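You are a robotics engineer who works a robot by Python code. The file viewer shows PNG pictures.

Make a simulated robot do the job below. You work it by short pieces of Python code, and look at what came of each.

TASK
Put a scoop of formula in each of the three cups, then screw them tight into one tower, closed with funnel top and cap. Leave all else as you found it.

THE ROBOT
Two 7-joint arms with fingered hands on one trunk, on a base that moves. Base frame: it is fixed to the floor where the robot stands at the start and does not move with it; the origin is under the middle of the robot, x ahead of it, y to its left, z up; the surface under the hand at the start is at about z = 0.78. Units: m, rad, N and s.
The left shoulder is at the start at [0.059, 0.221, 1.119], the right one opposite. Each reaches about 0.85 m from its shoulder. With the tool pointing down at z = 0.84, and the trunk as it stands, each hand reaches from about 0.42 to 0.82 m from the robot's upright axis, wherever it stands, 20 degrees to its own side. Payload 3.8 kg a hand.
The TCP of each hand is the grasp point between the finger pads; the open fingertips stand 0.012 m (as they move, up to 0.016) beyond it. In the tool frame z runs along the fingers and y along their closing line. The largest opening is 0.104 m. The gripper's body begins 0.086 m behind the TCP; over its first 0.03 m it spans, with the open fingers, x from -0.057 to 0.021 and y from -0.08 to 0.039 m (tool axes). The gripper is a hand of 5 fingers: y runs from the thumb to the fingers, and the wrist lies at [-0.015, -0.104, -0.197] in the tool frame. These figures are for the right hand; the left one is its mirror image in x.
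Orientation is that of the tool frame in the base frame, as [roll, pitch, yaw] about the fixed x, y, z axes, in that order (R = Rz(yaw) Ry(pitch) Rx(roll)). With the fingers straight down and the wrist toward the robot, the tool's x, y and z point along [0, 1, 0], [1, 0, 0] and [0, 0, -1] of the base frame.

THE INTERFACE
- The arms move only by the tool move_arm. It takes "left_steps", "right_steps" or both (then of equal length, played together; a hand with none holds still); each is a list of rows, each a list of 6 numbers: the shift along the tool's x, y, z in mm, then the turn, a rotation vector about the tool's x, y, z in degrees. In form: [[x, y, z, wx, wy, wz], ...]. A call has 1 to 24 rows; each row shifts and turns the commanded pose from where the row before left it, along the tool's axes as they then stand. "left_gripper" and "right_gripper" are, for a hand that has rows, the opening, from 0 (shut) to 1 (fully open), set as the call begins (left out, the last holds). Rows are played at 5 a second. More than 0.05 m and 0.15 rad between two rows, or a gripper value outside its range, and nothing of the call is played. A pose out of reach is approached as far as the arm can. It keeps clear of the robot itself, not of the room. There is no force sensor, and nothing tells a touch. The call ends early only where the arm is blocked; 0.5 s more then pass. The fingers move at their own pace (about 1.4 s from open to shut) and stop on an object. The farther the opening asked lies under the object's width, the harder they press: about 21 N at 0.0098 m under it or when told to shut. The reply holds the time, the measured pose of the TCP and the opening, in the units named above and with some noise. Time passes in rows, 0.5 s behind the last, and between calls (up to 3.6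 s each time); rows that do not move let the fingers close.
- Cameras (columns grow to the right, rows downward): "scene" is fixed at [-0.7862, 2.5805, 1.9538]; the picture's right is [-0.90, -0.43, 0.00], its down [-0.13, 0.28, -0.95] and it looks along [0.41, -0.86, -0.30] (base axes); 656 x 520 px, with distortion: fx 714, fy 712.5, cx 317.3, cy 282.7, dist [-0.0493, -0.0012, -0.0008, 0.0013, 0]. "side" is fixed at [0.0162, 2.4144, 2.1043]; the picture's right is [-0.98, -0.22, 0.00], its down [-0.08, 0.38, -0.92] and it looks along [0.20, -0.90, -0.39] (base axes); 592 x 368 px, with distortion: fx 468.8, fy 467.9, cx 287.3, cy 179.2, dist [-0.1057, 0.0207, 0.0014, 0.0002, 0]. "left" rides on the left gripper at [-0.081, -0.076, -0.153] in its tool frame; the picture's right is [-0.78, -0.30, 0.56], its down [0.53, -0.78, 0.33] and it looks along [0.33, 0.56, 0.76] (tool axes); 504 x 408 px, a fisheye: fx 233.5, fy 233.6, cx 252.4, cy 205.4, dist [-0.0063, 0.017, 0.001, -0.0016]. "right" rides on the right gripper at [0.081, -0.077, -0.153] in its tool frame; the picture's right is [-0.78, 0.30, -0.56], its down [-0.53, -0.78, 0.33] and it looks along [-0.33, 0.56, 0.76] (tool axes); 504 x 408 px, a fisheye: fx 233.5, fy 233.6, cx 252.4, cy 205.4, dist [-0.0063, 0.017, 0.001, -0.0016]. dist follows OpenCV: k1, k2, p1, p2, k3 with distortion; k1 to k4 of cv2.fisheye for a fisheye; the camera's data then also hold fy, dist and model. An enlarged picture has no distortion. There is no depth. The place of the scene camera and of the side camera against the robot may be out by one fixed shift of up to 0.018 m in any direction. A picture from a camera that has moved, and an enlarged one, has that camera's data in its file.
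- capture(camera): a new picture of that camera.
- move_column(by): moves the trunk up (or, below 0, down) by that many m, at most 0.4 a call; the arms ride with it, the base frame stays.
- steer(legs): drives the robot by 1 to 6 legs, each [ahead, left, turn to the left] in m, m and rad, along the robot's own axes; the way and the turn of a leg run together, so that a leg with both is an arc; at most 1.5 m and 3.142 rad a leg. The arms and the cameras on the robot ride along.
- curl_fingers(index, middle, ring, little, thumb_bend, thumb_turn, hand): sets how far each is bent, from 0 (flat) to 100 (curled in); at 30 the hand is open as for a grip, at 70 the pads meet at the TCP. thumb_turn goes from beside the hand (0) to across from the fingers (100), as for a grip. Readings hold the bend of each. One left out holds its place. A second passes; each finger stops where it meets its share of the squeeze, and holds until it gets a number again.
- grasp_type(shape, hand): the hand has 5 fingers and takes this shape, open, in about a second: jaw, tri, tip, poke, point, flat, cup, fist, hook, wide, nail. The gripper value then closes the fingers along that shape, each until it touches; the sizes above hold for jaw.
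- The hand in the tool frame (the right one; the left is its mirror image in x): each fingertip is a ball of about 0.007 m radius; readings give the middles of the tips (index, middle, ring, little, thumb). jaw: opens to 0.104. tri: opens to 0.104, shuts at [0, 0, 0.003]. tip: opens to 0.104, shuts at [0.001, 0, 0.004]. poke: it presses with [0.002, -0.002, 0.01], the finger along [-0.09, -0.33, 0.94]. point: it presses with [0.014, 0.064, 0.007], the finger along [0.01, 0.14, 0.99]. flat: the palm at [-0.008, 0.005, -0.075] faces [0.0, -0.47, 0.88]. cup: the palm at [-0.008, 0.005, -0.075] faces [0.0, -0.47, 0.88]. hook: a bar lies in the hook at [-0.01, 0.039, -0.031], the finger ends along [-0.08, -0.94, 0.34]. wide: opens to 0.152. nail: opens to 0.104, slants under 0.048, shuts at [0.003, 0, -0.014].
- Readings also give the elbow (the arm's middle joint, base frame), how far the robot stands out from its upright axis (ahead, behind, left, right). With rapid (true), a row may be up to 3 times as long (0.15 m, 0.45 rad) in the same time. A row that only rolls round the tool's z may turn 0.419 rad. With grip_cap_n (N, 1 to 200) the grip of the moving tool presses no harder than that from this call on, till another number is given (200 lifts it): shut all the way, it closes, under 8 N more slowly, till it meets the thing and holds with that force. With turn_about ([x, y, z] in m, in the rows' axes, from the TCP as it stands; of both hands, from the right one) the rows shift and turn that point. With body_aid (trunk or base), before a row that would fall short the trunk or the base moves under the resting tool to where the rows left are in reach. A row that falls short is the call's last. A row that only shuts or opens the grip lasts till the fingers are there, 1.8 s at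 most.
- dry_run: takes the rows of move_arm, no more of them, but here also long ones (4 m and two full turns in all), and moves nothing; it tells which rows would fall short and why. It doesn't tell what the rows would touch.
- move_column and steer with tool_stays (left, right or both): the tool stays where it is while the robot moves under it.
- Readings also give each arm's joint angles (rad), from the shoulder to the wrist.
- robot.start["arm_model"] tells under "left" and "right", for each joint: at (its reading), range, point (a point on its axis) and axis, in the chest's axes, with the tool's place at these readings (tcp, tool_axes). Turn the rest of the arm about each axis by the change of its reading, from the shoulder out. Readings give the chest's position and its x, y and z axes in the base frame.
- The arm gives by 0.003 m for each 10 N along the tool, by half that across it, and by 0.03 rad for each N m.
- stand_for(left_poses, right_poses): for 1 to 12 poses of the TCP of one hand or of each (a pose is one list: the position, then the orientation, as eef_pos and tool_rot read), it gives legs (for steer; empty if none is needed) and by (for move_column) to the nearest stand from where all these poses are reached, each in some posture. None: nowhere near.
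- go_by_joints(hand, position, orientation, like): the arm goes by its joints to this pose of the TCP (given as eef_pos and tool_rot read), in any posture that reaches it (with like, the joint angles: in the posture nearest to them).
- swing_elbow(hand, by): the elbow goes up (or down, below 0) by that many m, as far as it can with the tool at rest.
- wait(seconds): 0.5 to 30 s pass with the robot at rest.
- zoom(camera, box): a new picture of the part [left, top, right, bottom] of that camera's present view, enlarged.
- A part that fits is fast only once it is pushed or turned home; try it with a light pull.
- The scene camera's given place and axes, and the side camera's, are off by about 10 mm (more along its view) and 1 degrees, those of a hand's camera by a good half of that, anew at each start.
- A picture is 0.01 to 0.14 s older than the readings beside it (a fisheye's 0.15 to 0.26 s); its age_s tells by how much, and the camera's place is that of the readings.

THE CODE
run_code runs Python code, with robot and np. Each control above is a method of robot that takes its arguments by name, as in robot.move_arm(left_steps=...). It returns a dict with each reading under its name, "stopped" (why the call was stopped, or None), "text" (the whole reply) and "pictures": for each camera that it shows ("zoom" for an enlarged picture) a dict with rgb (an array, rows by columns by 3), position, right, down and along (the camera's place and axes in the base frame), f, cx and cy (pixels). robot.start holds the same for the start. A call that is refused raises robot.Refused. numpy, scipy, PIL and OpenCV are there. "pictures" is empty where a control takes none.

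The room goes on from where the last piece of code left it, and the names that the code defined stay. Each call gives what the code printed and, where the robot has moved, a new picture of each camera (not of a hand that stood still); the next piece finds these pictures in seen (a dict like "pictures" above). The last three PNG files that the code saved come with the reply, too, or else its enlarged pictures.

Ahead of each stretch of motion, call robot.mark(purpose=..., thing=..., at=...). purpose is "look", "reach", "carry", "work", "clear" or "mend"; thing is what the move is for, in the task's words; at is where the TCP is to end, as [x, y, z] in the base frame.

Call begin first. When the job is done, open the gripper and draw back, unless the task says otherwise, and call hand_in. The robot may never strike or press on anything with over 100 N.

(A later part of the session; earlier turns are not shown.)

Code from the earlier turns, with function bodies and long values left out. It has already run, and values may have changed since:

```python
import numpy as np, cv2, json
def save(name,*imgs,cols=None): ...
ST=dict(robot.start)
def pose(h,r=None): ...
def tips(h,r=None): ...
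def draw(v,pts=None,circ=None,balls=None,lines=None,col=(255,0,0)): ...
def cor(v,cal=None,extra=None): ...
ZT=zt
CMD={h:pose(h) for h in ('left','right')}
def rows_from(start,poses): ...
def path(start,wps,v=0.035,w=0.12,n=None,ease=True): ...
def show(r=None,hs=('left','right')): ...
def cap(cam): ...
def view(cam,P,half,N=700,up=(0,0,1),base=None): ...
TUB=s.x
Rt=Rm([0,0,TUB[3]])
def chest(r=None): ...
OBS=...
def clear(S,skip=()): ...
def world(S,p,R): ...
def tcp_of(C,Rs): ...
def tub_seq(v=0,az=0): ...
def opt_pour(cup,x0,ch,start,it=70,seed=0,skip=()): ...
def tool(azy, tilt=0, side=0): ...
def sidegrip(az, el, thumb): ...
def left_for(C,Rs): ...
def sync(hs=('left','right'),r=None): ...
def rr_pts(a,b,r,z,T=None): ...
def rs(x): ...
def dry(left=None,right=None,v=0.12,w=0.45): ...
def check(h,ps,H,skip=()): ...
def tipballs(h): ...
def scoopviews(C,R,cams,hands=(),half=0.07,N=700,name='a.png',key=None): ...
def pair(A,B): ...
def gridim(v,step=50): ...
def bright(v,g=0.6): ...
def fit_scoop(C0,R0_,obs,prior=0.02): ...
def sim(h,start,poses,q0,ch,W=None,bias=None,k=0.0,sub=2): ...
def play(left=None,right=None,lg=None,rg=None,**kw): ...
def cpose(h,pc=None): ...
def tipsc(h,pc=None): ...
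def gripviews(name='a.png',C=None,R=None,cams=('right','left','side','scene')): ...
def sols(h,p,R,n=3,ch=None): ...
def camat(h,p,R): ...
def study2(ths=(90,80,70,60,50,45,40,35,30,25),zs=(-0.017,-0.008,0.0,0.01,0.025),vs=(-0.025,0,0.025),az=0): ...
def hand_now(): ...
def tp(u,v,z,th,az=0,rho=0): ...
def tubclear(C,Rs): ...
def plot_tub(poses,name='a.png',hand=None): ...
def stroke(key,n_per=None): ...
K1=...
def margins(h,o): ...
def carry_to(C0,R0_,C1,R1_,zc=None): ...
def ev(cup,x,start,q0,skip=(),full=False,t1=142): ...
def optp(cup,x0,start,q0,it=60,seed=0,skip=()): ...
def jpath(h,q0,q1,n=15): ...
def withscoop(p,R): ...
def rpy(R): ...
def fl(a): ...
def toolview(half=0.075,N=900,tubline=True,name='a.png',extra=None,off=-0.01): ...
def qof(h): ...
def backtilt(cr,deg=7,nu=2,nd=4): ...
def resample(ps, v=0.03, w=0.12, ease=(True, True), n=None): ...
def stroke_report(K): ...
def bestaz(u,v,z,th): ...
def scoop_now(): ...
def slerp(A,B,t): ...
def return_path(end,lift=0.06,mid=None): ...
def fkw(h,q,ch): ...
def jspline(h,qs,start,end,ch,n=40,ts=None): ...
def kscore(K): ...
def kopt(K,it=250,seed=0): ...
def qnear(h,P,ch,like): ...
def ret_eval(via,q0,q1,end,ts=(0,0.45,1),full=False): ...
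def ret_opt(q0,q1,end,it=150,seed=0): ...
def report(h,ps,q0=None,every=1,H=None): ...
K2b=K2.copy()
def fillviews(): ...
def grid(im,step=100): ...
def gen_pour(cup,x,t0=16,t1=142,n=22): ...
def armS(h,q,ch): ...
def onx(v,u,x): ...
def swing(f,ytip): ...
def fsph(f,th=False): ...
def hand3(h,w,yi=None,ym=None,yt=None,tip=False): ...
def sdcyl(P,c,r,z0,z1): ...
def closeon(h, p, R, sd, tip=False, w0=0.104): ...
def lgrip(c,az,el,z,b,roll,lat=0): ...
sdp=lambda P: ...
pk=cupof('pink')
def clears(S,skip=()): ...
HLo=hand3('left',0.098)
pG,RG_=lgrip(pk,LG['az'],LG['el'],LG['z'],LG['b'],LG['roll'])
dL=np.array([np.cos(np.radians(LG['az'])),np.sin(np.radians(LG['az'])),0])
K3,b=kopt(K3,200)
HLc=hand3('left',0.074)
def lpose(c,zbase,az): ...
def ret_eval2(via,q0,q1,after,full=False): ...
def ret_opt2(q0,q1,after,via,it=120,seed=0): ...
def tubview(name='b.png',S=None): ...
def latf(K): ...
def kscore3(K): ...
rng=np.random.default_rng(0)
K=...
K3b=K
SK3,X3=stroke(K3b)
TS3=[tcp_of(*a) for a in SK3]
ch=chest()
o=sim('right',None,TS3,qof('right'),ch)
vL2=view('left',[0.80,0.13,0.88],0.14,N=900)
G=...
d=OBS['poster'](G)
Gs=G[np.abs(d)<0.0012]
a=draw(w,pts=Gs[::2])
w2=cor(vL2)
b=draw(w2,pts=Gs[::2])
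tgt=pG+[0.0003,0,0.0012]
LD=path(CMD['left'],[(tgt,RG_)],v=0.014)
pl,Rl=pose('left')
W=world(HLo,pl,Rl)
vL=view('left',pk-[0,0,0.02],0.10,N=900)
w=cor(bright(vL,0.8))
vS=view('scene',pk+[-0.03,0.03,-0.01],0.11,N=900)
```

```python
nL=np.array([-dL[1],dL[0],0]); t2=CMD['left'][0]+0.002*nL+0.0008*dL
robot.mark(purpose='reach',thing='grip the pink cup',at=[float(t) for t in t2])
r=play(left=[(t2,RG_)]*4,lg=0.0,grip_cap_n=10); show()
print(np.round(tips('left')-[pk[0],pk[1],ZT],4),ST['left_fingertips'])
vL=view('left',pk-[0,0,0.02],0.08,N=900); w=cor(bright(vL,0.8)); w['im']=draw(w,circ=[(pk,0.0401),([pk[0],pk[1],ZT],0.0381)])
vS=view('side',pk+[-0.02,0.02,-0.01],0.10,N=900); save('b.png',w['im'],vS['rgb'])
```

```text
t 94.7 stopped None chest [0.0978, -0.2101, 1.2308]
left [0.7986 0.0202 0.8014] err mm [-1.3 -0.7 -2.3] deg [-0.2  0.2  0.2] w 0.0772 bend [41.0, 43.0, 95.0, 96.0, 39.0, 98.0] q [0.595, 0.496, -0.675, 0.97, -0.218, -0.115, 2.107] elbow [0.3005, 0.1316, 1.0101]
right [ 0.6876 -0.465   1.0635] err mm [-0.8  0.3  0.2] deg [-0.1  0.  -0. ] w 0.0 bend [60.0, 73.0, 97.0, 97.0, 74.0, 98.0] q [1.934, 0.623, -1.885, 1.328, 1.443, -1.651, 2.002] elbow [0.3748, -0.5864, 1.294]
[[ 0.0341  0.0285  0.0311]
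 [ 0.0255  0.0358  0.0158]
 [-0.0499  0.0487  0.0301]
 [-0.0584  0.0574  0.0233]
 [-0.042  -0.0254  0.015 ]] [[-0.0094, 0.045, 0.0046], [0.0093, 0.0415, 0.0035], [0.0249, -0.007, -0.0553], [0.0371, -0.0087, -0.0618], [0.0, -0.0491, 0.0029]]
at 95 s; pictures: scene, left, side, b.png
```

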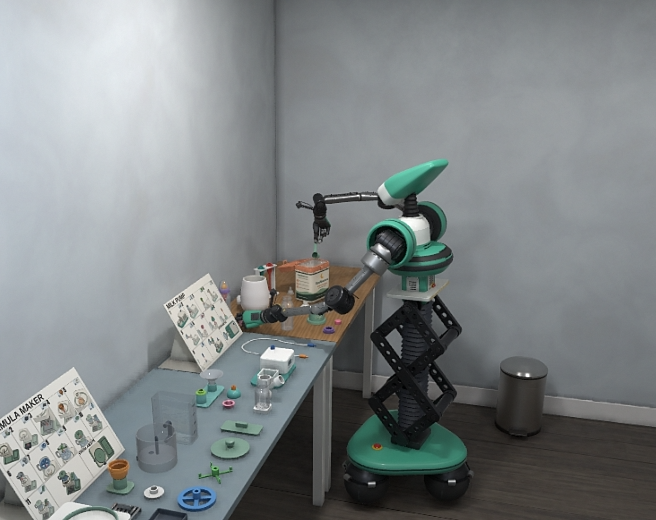

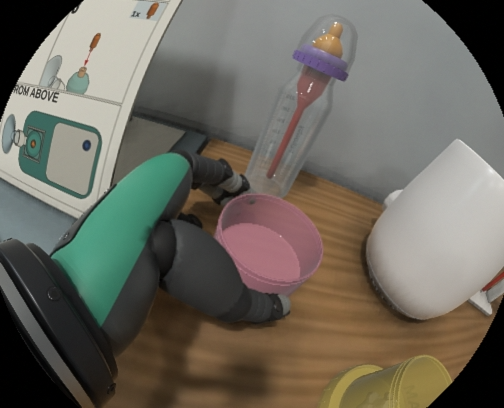

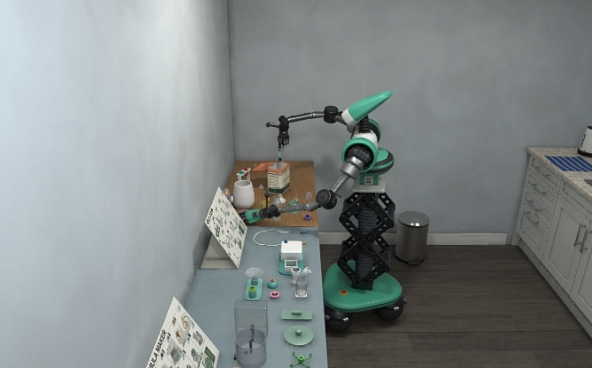

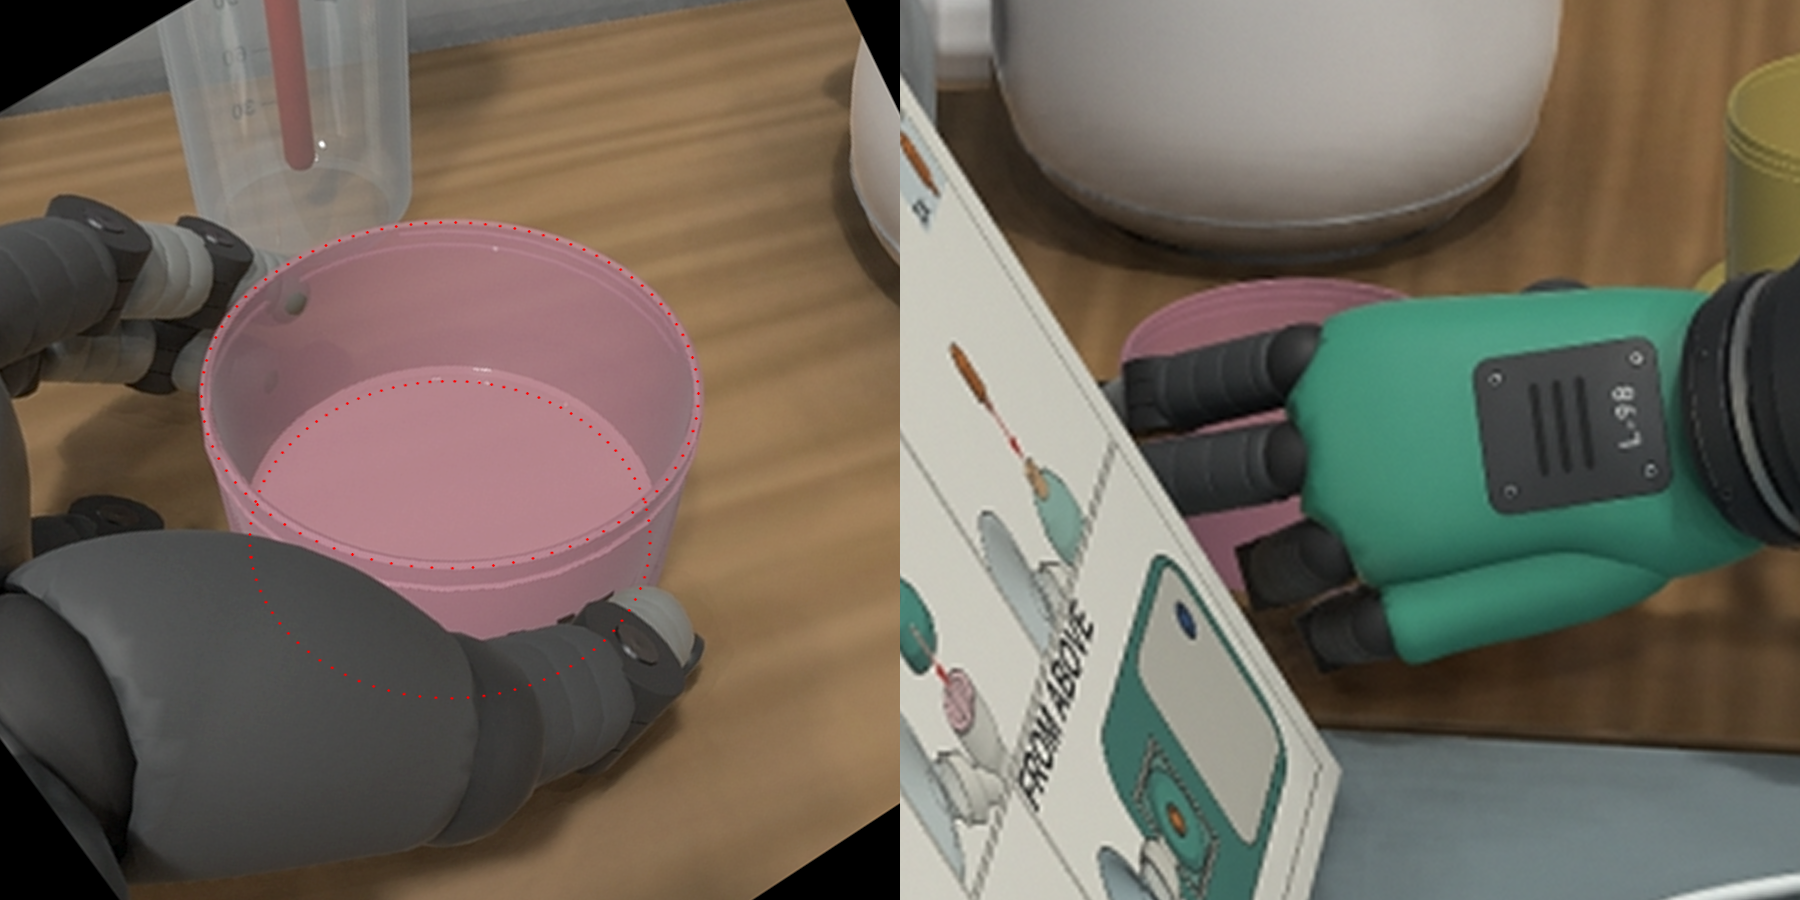

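```python
pl,Rl=pose('left'); CUPL=dict(p=Rl.T@(np.array([pk[0],pk[1],ZT])-pl),R=Rl.T.copy())
PPos=(0.705,-0.11); 
LC=path(CMD['left'],[(CMD['left'][0]+[-0.004,-0.006,0.065],RG_),(lpose((0.765,-0.035),0.13,-51)),lpose(PPos,0.152,-57)],v=0.012,w=0.05,n=24)
print(check('left',LC,HLc,('table','pink')),[clear(world(HLc,*a),('table','pink'))[0] for a in LC])
cupS=np.array([[0.03*np.cos(t),0.03*np.sin(t),z,0.0105] for t in np.linspace(0,6.28,16) for z in (0.01,0.03)])
print([clear(world(cupS,a[0]+a[1]@CUPL['p'],a[1]@CUPL['R']),('table','pink')) for a in LC[::3]])
o=sim('left',None,LC,qof('left'),ch); print(margins('left',o).min(),np.round(o[-1],2))
robot.mark(purpose='carry',thing='pink cup up to the pouring place, while the scoop goes into the tub',at=[float(t) for t in LC[-1][0]])
r=play(left=LC[:6],right=TS3[1:7]); show(); print(ST['left_fingertips'])
pl,Rl=pose('left'); cb=pl+Rl@CUPL['p']; cz=(Rl@CUPL['R'])[:,2]
vL=view('left',cb+0.02*cz,0.08,N=900); w=cor(bright(vL,0.8)); w['im']=draw(w,circ=[(cb+0.0398*cz,0.0401,cz),(cb,0.0381,cz)])
v1,im1=toolview(name=None,half=0.07); save('b.png',w['im'],im1)
```

```text
((0.0122, 'poster'), 0, 24) [0.0122, 0.0153, 0.0202, 0.0208, 0.0197, 0.0197, 0.0215, 0.0249, 0.0259, 0.0261, 0.0262, 0.0261, 0.0262, 0.0267, 0.0274, 0.0289, 0.0312, 0.0308, 0.0315, 0.0312, 0.0309, 0.0306, 0.0293, 0.0287]
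[(0.039, 'med'), (0.0408, 'med'), (0.0447, 'med'), (0.0582, 'med'), (0.0498, 'warmer'), (0.0453, 'warmer'), (0.0448, 'warmer'), (0.0524, 'warmer')]
0.625018599480378 [ 0.61  0.86 -0.9   1.85  0.05 -0.61  2.11  0.27  0.21  1.06  0.  ]
t 96.4 stopped None chest [0.0981, -0.21, 1.2308]
left [0.7959 0.0159 0.8602] err mm [-0.8 -0.2 -1.6] deg [-0.2  0.2  0.1] w 0.0727 bend [42.0, 43.0, 100.0, 100.0, 42.0, 99.0] q [0.639, 0.663, -0.806, 1.229, -0.056, -0.29, 2.124] elbow [0.2946, 0.1685, 1.0306]
right [ 0.6827 -0.454   0.9681] err mm [-1.8 -0.5 -0.6] deg [-0.1  0.1 -0.3] w 0.0 bend [60.0, 73.0, 97.0, 97.0, 74.0, 98.0] q [1.824, 0.456, -2.073, 1.381, 1.243, -1.644, 2.44] elbow [0.4021, -0.5419, 1.2625]
[[-0.0087, 0.0427, 0.0035], [0.0081, 0.0414, 0.004], [0.0256, -0.0049, -0.0663], [0.0373, -0.0057, -0.0703], [-0.0003, -0.0462, 0.0036]]
at 97 s; pictures: scene, right, left, side, b.png
```

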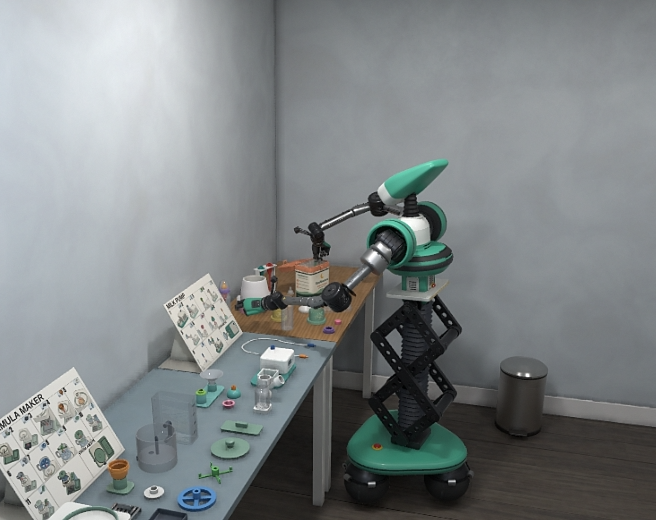

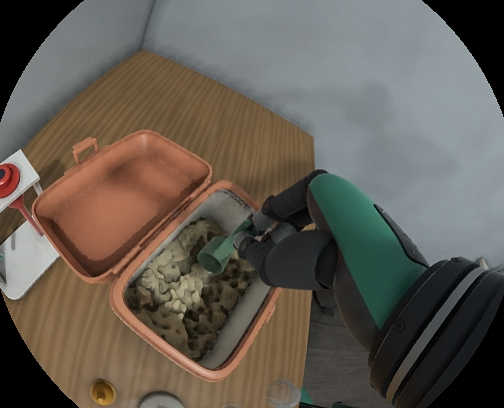

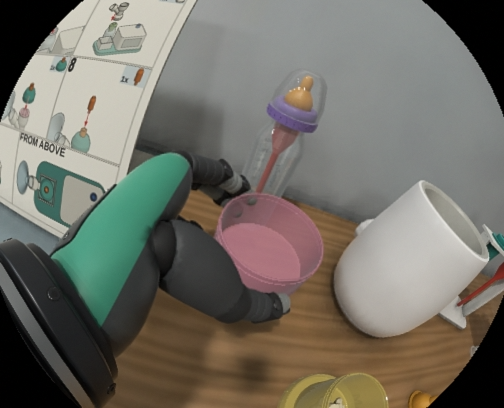

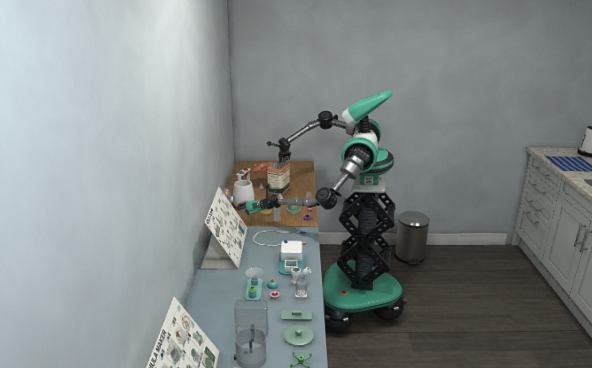

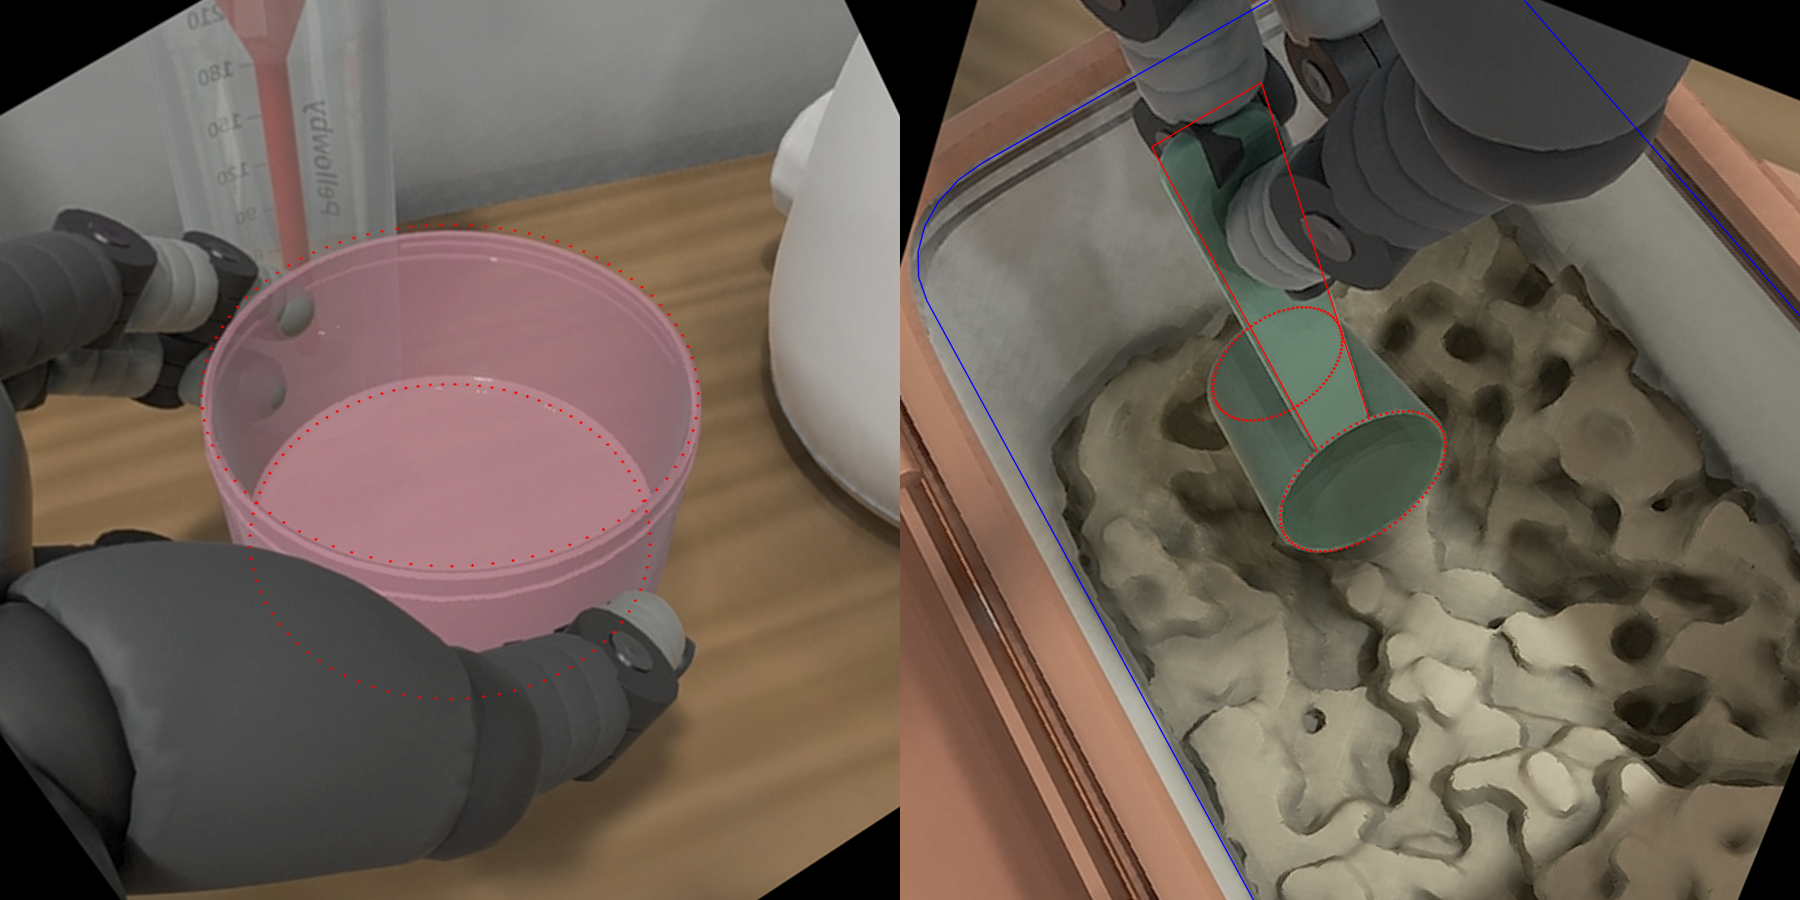

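```python
robot.mark(purpose='work',thing='third scoop of formula from the tub, while the pink cup comes near',at=[float(t) for t in TS3[-1][0]])
r=play(left=LC[6:],right=TS3[7:]); show(); print(ST['left_fingertips'],ST['right_fingertips'])
def cupview(half=0.08,N=900):
    Lc=cap('left'); pl,Rl=cpose('left',Lc); cb=pl+Rl@CUPL['p']; cz=(Rl@CUPL['R'])[:,2]
    vL=view('left',cb+0.02*cz,half,N=N,base=Lc); w=cor(bright(vL,0.8)); return vL,draw(w,circ=[(cb+0.0398*cz,0.0401,cz),(cb,0.0381,cz)])
vL,iml=cupview(); v1,im1=toolview(name=None,half=0.07); save('a.png',iml,im1)
C,Rs=scoop_now(); save('b.png',view('scene',C,0.06,N=800),view('side',C,0.06,N=800))
```

```text
t 100.7 stopped None chest [0.0975, -0.2103, 1.2303]
left [ 0.6993 -0.1035  0.9538] err mm [-0.3 -1.9 -0.7] deg [ 0.1  0.2 -0.1] w 0.0738 bend [42.0, 44.0, 100.0, 100.0, 41.0, 99.0] q [0.616, 0.857, -0.899, 1.861, 0.054, -0.625, 2.11] elbow [0.2716, 0.2145, 1.0599]
right [ 0.6795 -0.4489  1.0324] err mm [-1.4 -0.2  0.5] deg [-0.1 -0.   0. ] w 0.0 bend [60.0, 73.0, 97.0, 97.0, 74.0, 98.0] q [1.616, 1.084, -1.606, 1.564, 1.796, -1.07, 2.1] elbow [0.2896, -0.6814, 1.2261]
[[-0.0087, 0.0427, 0.0035], [0.0092, 0.042, 0.0042], [0.0246, -0.0031, -0.0656], [0.0373, -0.0057, -0.0703], [-0.0003, -0.0462, 0.0036]] [[0.0069, 0.0161, 0.0066], [-0.0113, 0.0005, 0.0005], [-0.0241, -0.0132, -0.0579], [-0.0354, -0.0122, -0.0622], [0.0099, 0.0067, -0.0018]]
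at 101 s; pictures: scene, right, left, side, a.png, b.png
```

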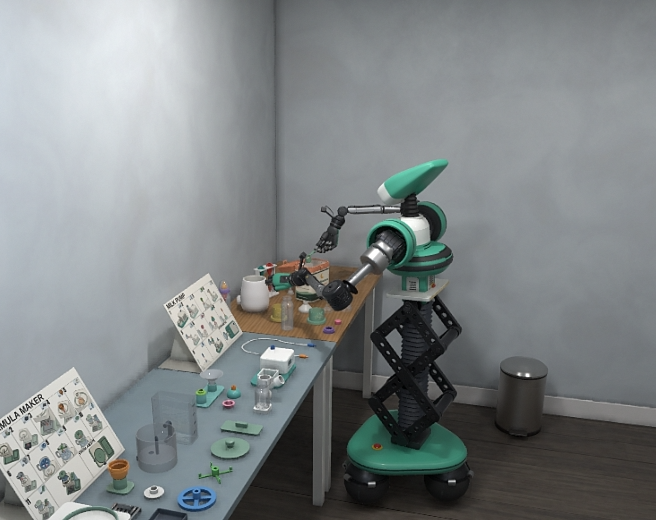

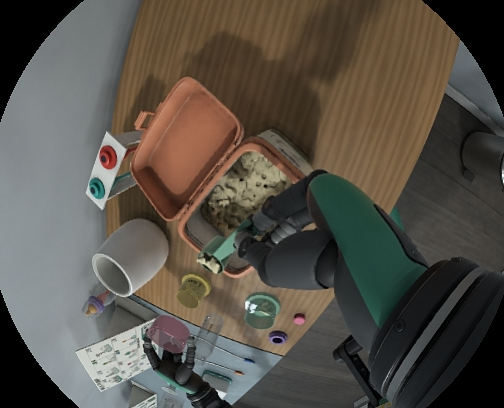

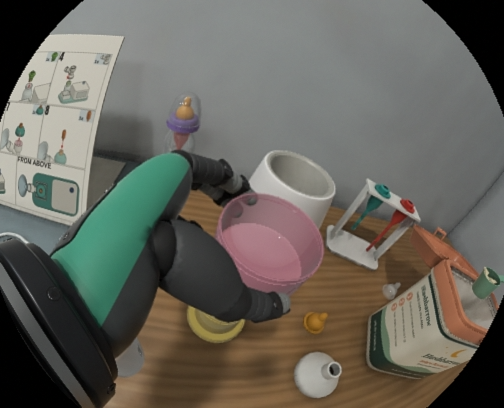

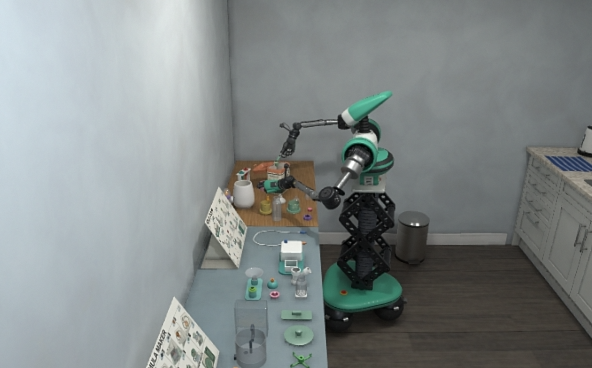

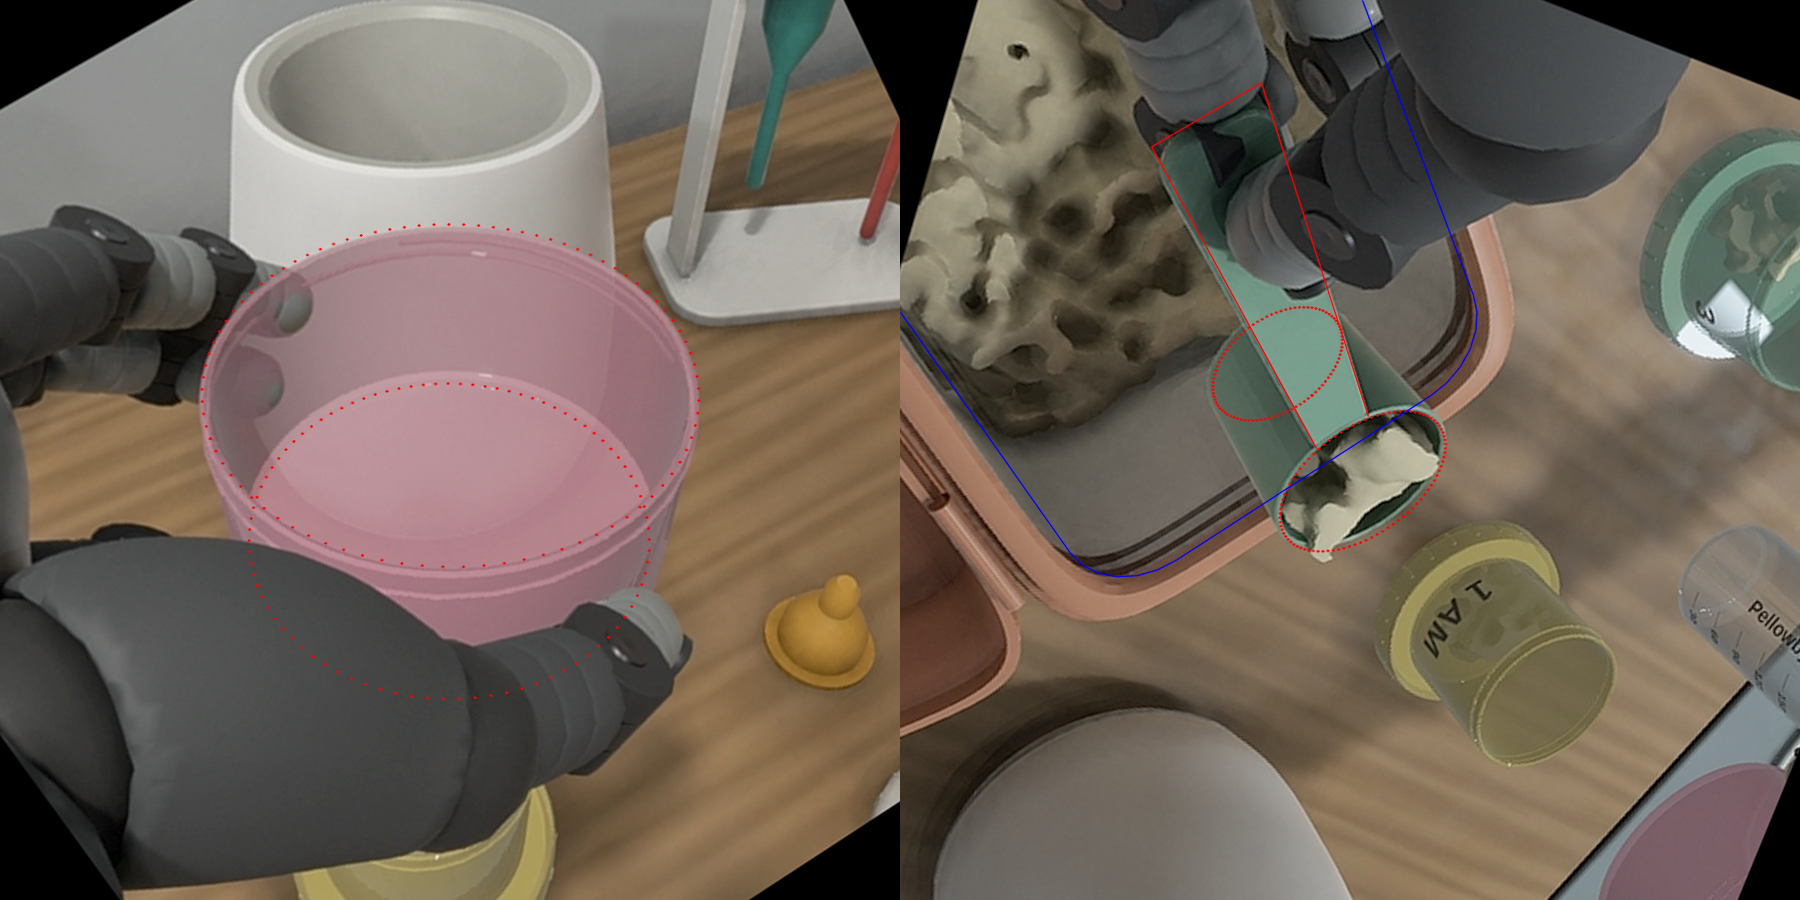

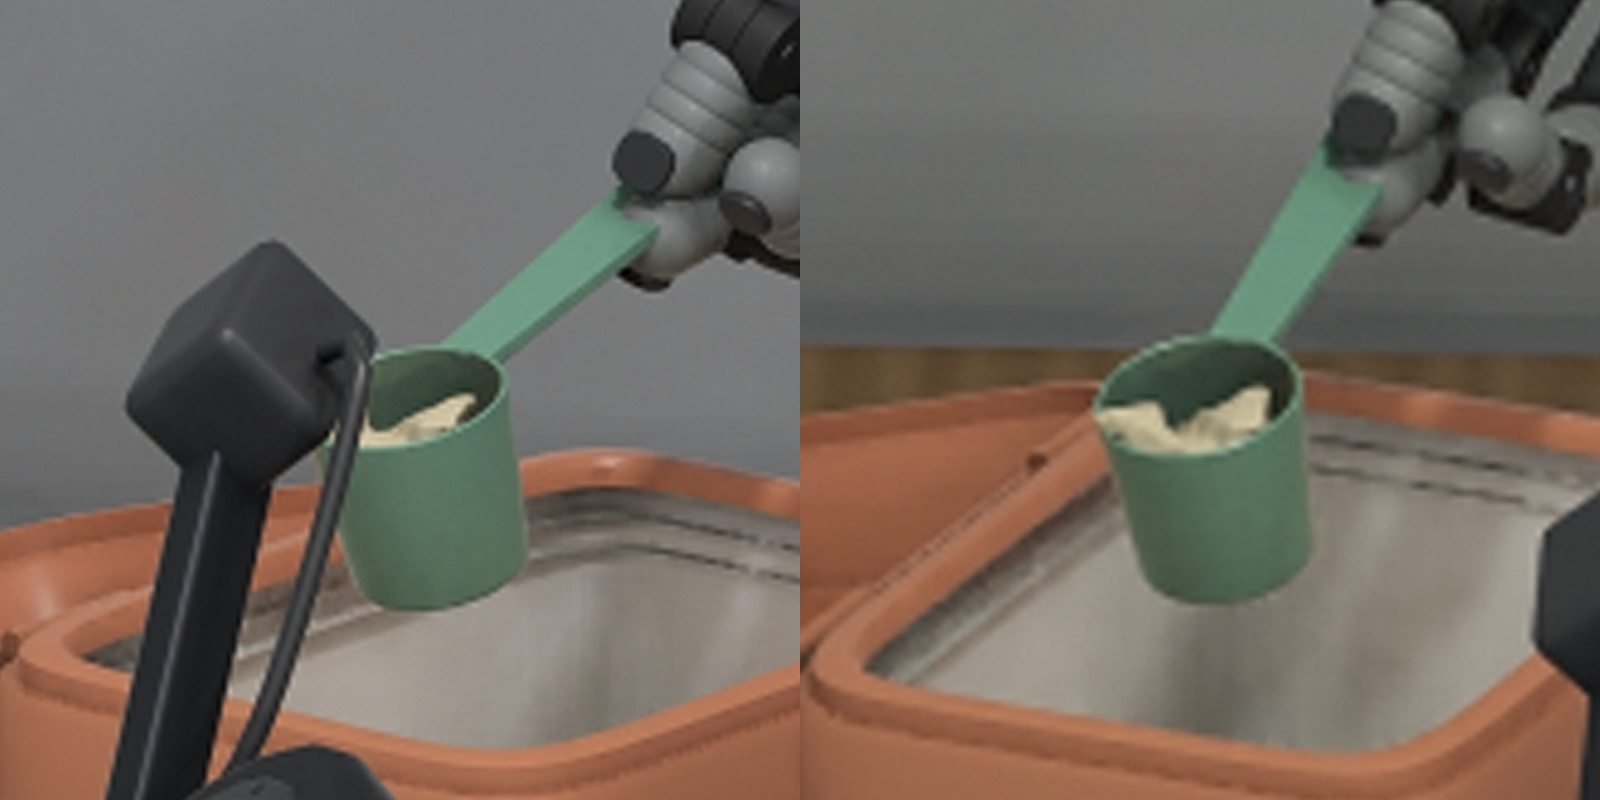

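```python
Rc=cap('right'); C,Rs=scoop_now()
v2=view('right',[TUB[0],TUB[1],0.897],0.09,N=1000,base=Rc,up=Rt[:,0]); w=cor(bright(v2,0.6))
w['im']=draw(w,lines=[rr_pts(0.049,0.073,0.016,0.90)],col=(0,0,255)); w['im']=draw(w,lines=[rr_pts(0.049,0.073,0.016,0.89)],col=(255,0,0))
for vv in (-0.024,0,0.024): w['im']=draw(w,pts=np.array([tp(u,vv,0.895,10)[0] for u in (-0.04,-0.02,0,0.02,0.04,0.06)]),col=(0,255,0))
v3=view('right',C,0.024,N=700,base=Rc,up=Rs[:,2])
save('a.png',w['im'],bright(v3,0.6))
save('b.png',view('left',C,0.03,N=600),view('side',C,0.03,N=600),view('scene',C,0.03,N=600))
```

```text
at 101 s; pictures: a.png, b.png
```

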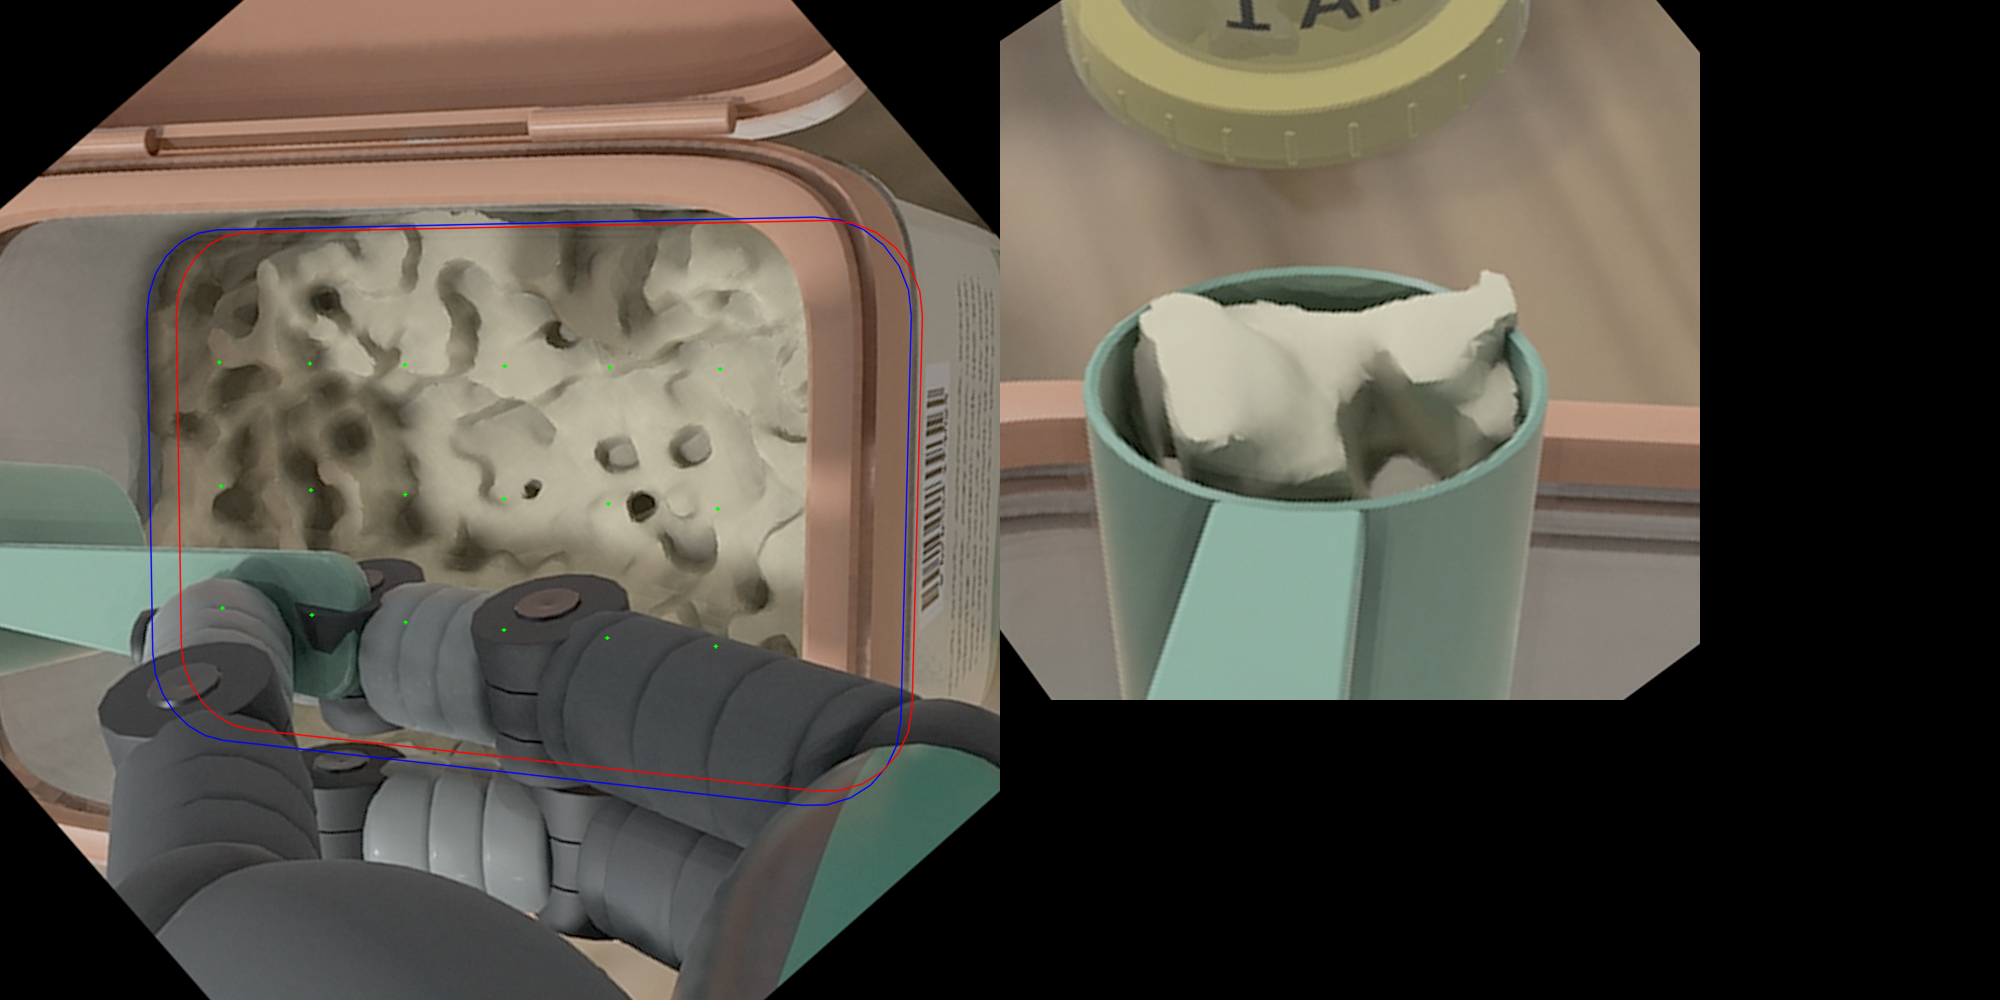

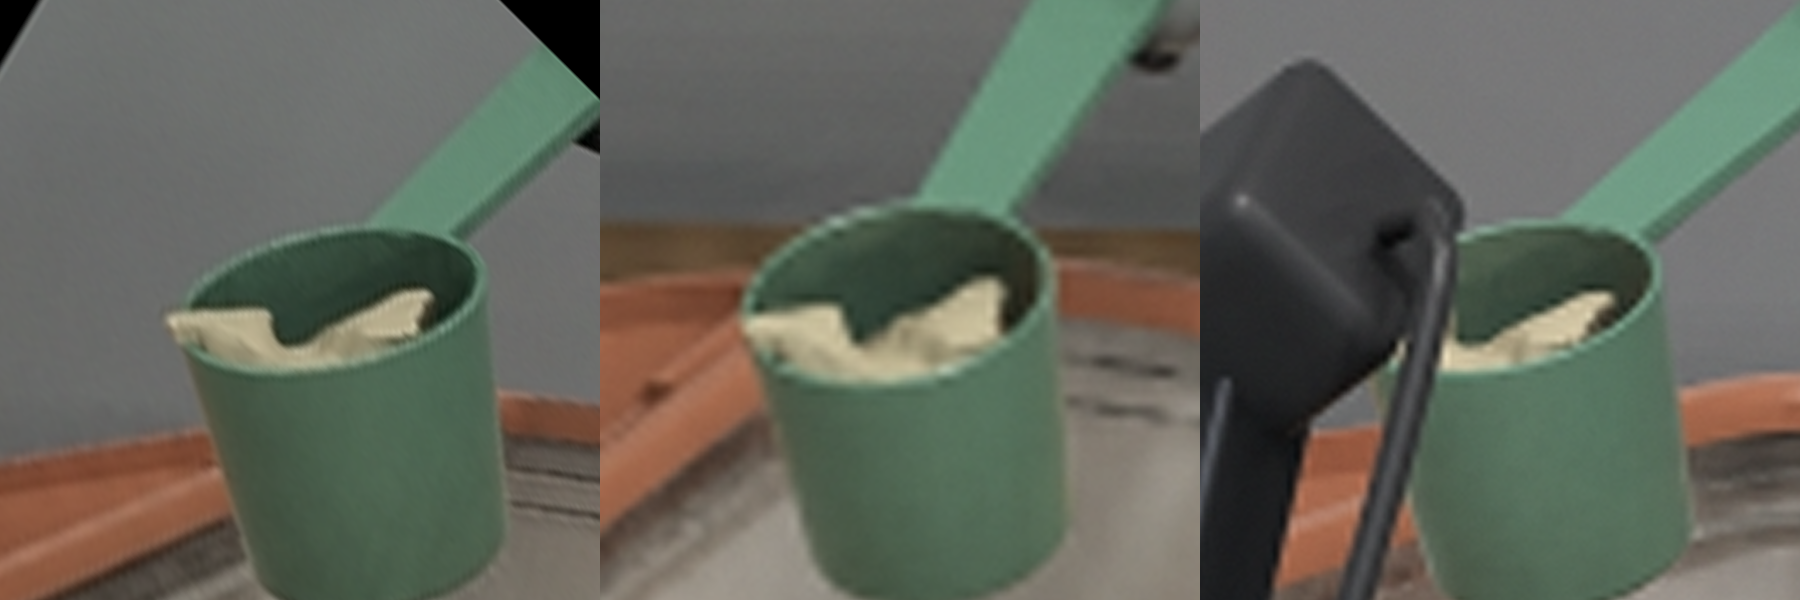

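```python
K=np.array([K3b[-1],(0.022,0.014,0.975,42,-9,5,0.018),(-0.008,0.021,0.925,66,-8,2,0.016),(-0.006,0.023,0.891,72,-7,0,0.01),(0.02,0.024,0.885,63,-7,2,0.008),(0.044,0.024,0.889,49,-8,5,0.008),(0.051,0.024,0.902,39,-10,6,0.008),(0.050,0.023,0.925,31,-11,6,0.01),(0.048,0.02,0.957,22,-11,4,0.014),(0.042,0.015,1.005,14,-10,2,0.02)])
rng=np.random.default_rng(1); b=kscore3(K); print(b)
for k in range(200):
    Y=K.copy(); i=rng.integers(1,len(K)); w=np.exp(-0.5*((np.arange(len(K))-i)/rng.choice([0.4,1.0,2]))**2); w[0]=0
    Y[:,4]+=w*rng.normal()*2.5; Y[:,5]+=w*rng.normal()*2.5; s=kscore3(Y)
    if s[0]>b[0]: K,b=Y,s
print(np.round(K,3),b,latf(K).round(2)); K4=K
SK4,X4=stroke_report(K4); TS4=[tcp_of(*a) for a in SK4]; ch=chest()
o=sim('right',None,TS4,qof('right'),ch); print(len(TS4),margins('right',o).min(0).round(2)); rr=np.array(rows_from(CMD['right'],TS4[1:])); print(np.linalg.norm(rr[:,:3],axis=1).max(),np.linalg.norm(rr[:,3:],axis=1).max())
```

```text
(np.float64(0.011282417100954617), np.float64(0.008897232073248265), np.float64(0.005892544975308008))
[[ 0.042  0.     1.005 14.    -8.451  8.829  0.02 ]
 [ 0.022  0.014  0.975 42.     4.978 -1.838  0.018]
 [-0.008  0.021  0.925 66.     4.241 -3.171  0.016]
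 [-0.006  0.023  0.891 72.    -2.98  -5.092  0.01 ]
 [ 0.02   0.024  0.885 63.    -5.316  1.466  0.008]
 [ 0.044  0.024  0.889 49.    -6.586  4.849  0.008]
 [ 0.051  0.024  0.902 39.    -8.129  5.402  0.008]
 [ 0.05   0.023  0.925 31.    -8.312  5.337  0.01 ]
 [ 0.048  0.02   0.957 22.    -8.146  4.211  0.014]
 [ 0.042  0.015  1.005 14.    -8.064  5.264  0.02 ]] (np.float64(0.012160417025544634), np.float64(0.009213059729796873), np.float64(0.005841717583581652)) [-0.08 -0.07 -0.08 -0.08 -0.08 -0.08 -0.08 -0.07]
[ 0.042  0.     1.005 14.    -8.451  8.829] hand 0.0447 scoop 0.0250 20 [ 0.681 -0.449  1.032]
[ 0.039  0.004  1.001 20.421 -3.78   5.39 ] hand 0.0513 scoop 0.0296 20 [ 0.686 -0.45   1.034]
[ 0.035  0.007  0.994 26.842  0.271  2.365] hand 0.0559 scoop 0.0259 20 [ 0.69  -0.451  1.034]
[ 0.03   0.01   0.987 33.264  3.286 -0.021] hand 0.0581 scoop 0.0211 13 [ 0.692 -0.452  1.031]
[ 0.024  0.013  0.978 39.685  4.85  -1.544] hand 0.0546 scoop 0.0177 13 [ 0.694 -0.453  1.028]
[ 0.017  0.015  0.968 46.442  4.954 -2.171] hand 0.0500 scoop 0.0148 13 [ 0.695 -0.454  1.022]
[ 0.007  0.018  0.954 54.023  4.824 -2.522] hand 0.0426 scoop 0.0120 13 [ 0.696 -0.457  1.012]
[-0.003  0.02   0.94  60.978  4.594 -2.794] hand 0.0339 scoop 0.0101 13 [ 0.696 -0.46   1.   ]
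[-0.008  0.021  0.926 65.715  4.277 -3.129] hand 0.0263 scoop 0.0088 13 [ 0.697 -0.459  0.988]
[-0.008  0.022  0.914 68.35   3.023 -3.71 ] hand 0.0219 scoop 0.0080 13 [ 0.697 -0.456  0.977]
[-0.007  0.022  0.902 70.497  0.432 -4.444] hand 0.0208 scoop 0.0074 21 [ 0.697 -0.452  0.965]
[-0.007  0.023  0.894 71.79  -2.109 -4.993] hand 0.0186 scoop 0.0070 20 [ 0.697 -0.449  0.956]
[-0.005  0.023  0.89  71.741 -3.416 -4.849] hand 0.0164 scoop 0.0067 34 [ 0.698 -0.447  0.952]
[ 0.002  0.024  0.887 69.654 -4.207 -3.006] hand 0.0167 scoop 0.0063 34 [ 0.701 -0.443  0.95 ]
[ 0.012  0.024  0.886 66.32  -4.823 -0.435] hand 0.0164 scoop 0.0060 48 [ 0.704 -0.438  0.948]
[ 0.021  0.024  0.885 62.763 -5.351  1.563] hand 0.0154 scoop 0.0058 8 [ 0.707 -0.434  0.947]
[ 0.029  0.024  0.886 58.769 -5.766  2.935] hand 0.0142 scoop 0.0058 8 [ 0.709 -0.43   0.947]
[ 0.037  0.024  0.887 54.034 -6.122  4.104] hand 0.0130 scoop 0.0058 7 [ 0.71  -0.427  0.946]
[ 0.044  0.024  0.889 49.046 -6.581  4.845] hand 0.0110 scoop 0.0058 48 [ 0.71  -0.425  0.945]
[ 0.049  0.024  0.895 43.504 -7.515  5.248] hand 0.0092 scoop 0.0059 48 [ 0.71  -0.425  0.947]
[ 0.051  0.024  0.903 38.495 -8.147  5.402] hand 0.0097 scoop 0.0059 48 [ 0.708 -0.427  0.952]
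[ 0.051  0.024  0.912 34.971 -8.26   5.386] hand 0.0094 scoop 0.0061 17 [ 0.707 -0.43   0.959]
[ 0.05   0.023  0.923 31.743 -8.31   5.347] hand 0.0097 scoop 0.0064 17 [ 0.705 -0.433  0.966]
[ 0.049  0.022  0.935 27.968 -8.275  5.018] hand 0.0117 scoop 0.0065 18 [ 0.703 -0.436  0.975]
[ 0.049  0.021  0.949 23.998 -8.183  4.359] hand 0.0146 scoop 0.0069 18 [ 0.7   -0.439  0.985]
[ 0.047  0.019  0.965 20.392 -8.125  4.245] hand 0.0208 scoop 0.0078 20 [ 0.697 -0.442  0.998]
[ 0.045  0.017  0.984 17.07  -8.087  4.568] hand 0.0306 scoop 0.0157 20 [ 0.695 -0.446  1.014]
[ 0.042  0.015  1.005 14.    -8.064  5.264] hand 0.0448 scoop 0.0234 20 [ 0.692 -0.45   1.032]
28 [1.17 0.89 0.62 0.91 1.07 0.4  0.45]
18.897441000063964 7.594534672940382
at 101 s; pictures: none, as the robot has not moved
```

```python
P=[TS4[i] for i in range(1,len(TS4)) if i not in (10,21,23)]
rr=np.array(rows_from(CMD['right'],P)); print(len(P),np.linalg.norm(rr[:,:3],axis=1).max(),np.linalg.norm(rr[:,3:],axis=1).max())
robot.mark(purpose='mend',thing='top up the short third scoop of formula',at=[float(t) for t in P[-1][0]])
r=play(right=P); show(); print(ST['left_fingertips'],ST['right_fingertips'])
vL,iml=cupview(); v1,im1=toolview(name=None,half=0.07); save('a.png',iml,im1)
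C,Rs=scoop_now(); save('b.png',view('left',C,0.04,N=600),view('side',C,0.04,N=600),view('scene',C,0.04,N=600))
```

```text
24 21.46660163858164 7.794001539410076
t 106.3 stopped None chest [0.0969, -0.2109, 1.2313]
left [ 0.6998 -0.1026  0.9525] err mm [ 0.2 -1.  -2. ] deg [ 0.1  0.2 -0.1] w 0.0735 bend [42.0, 43.0, 100.0, 100.0, 41.0, 99.0] q [0.614, 0.855, -0.901, 1.854, 0.051, -0.62, 2.11] elbow [0.274, 0.213, 1.0602]
right [ 0.6918 -0.4523  1.032 ] err mm [-0.5 -2.2  0.2] deg [ 0.  0. -0.] w 0.0 bend [60.0, 73.0, 97.0, 97.0, 74.0, 98.0] q [1.564, 1.068, -1.546, 1.55, 1.735, -1.058, 2.166] elbow [0.2931, -0.6785, 1.2189]
[[-0.0087, 0.0427, 0.0035], [0.008, 0.0422, 0.0043], [0.0246, -0.0031, -0.0656], [0.0373, -0.0057, -0.0703], [-0.0003, -0.0462, 0.0036]] [[0.0069, 0.0161, 0.0066], [-0.0113, 0.0005, 0.0005], [-0.0241, -0.0132, -0.0579], [-0.0354, -0.0122, -0.0622], [0.0099, 0.0067, -0.0018]]
at 107 s; pictures: scene, right, side, a.png, b.png
```

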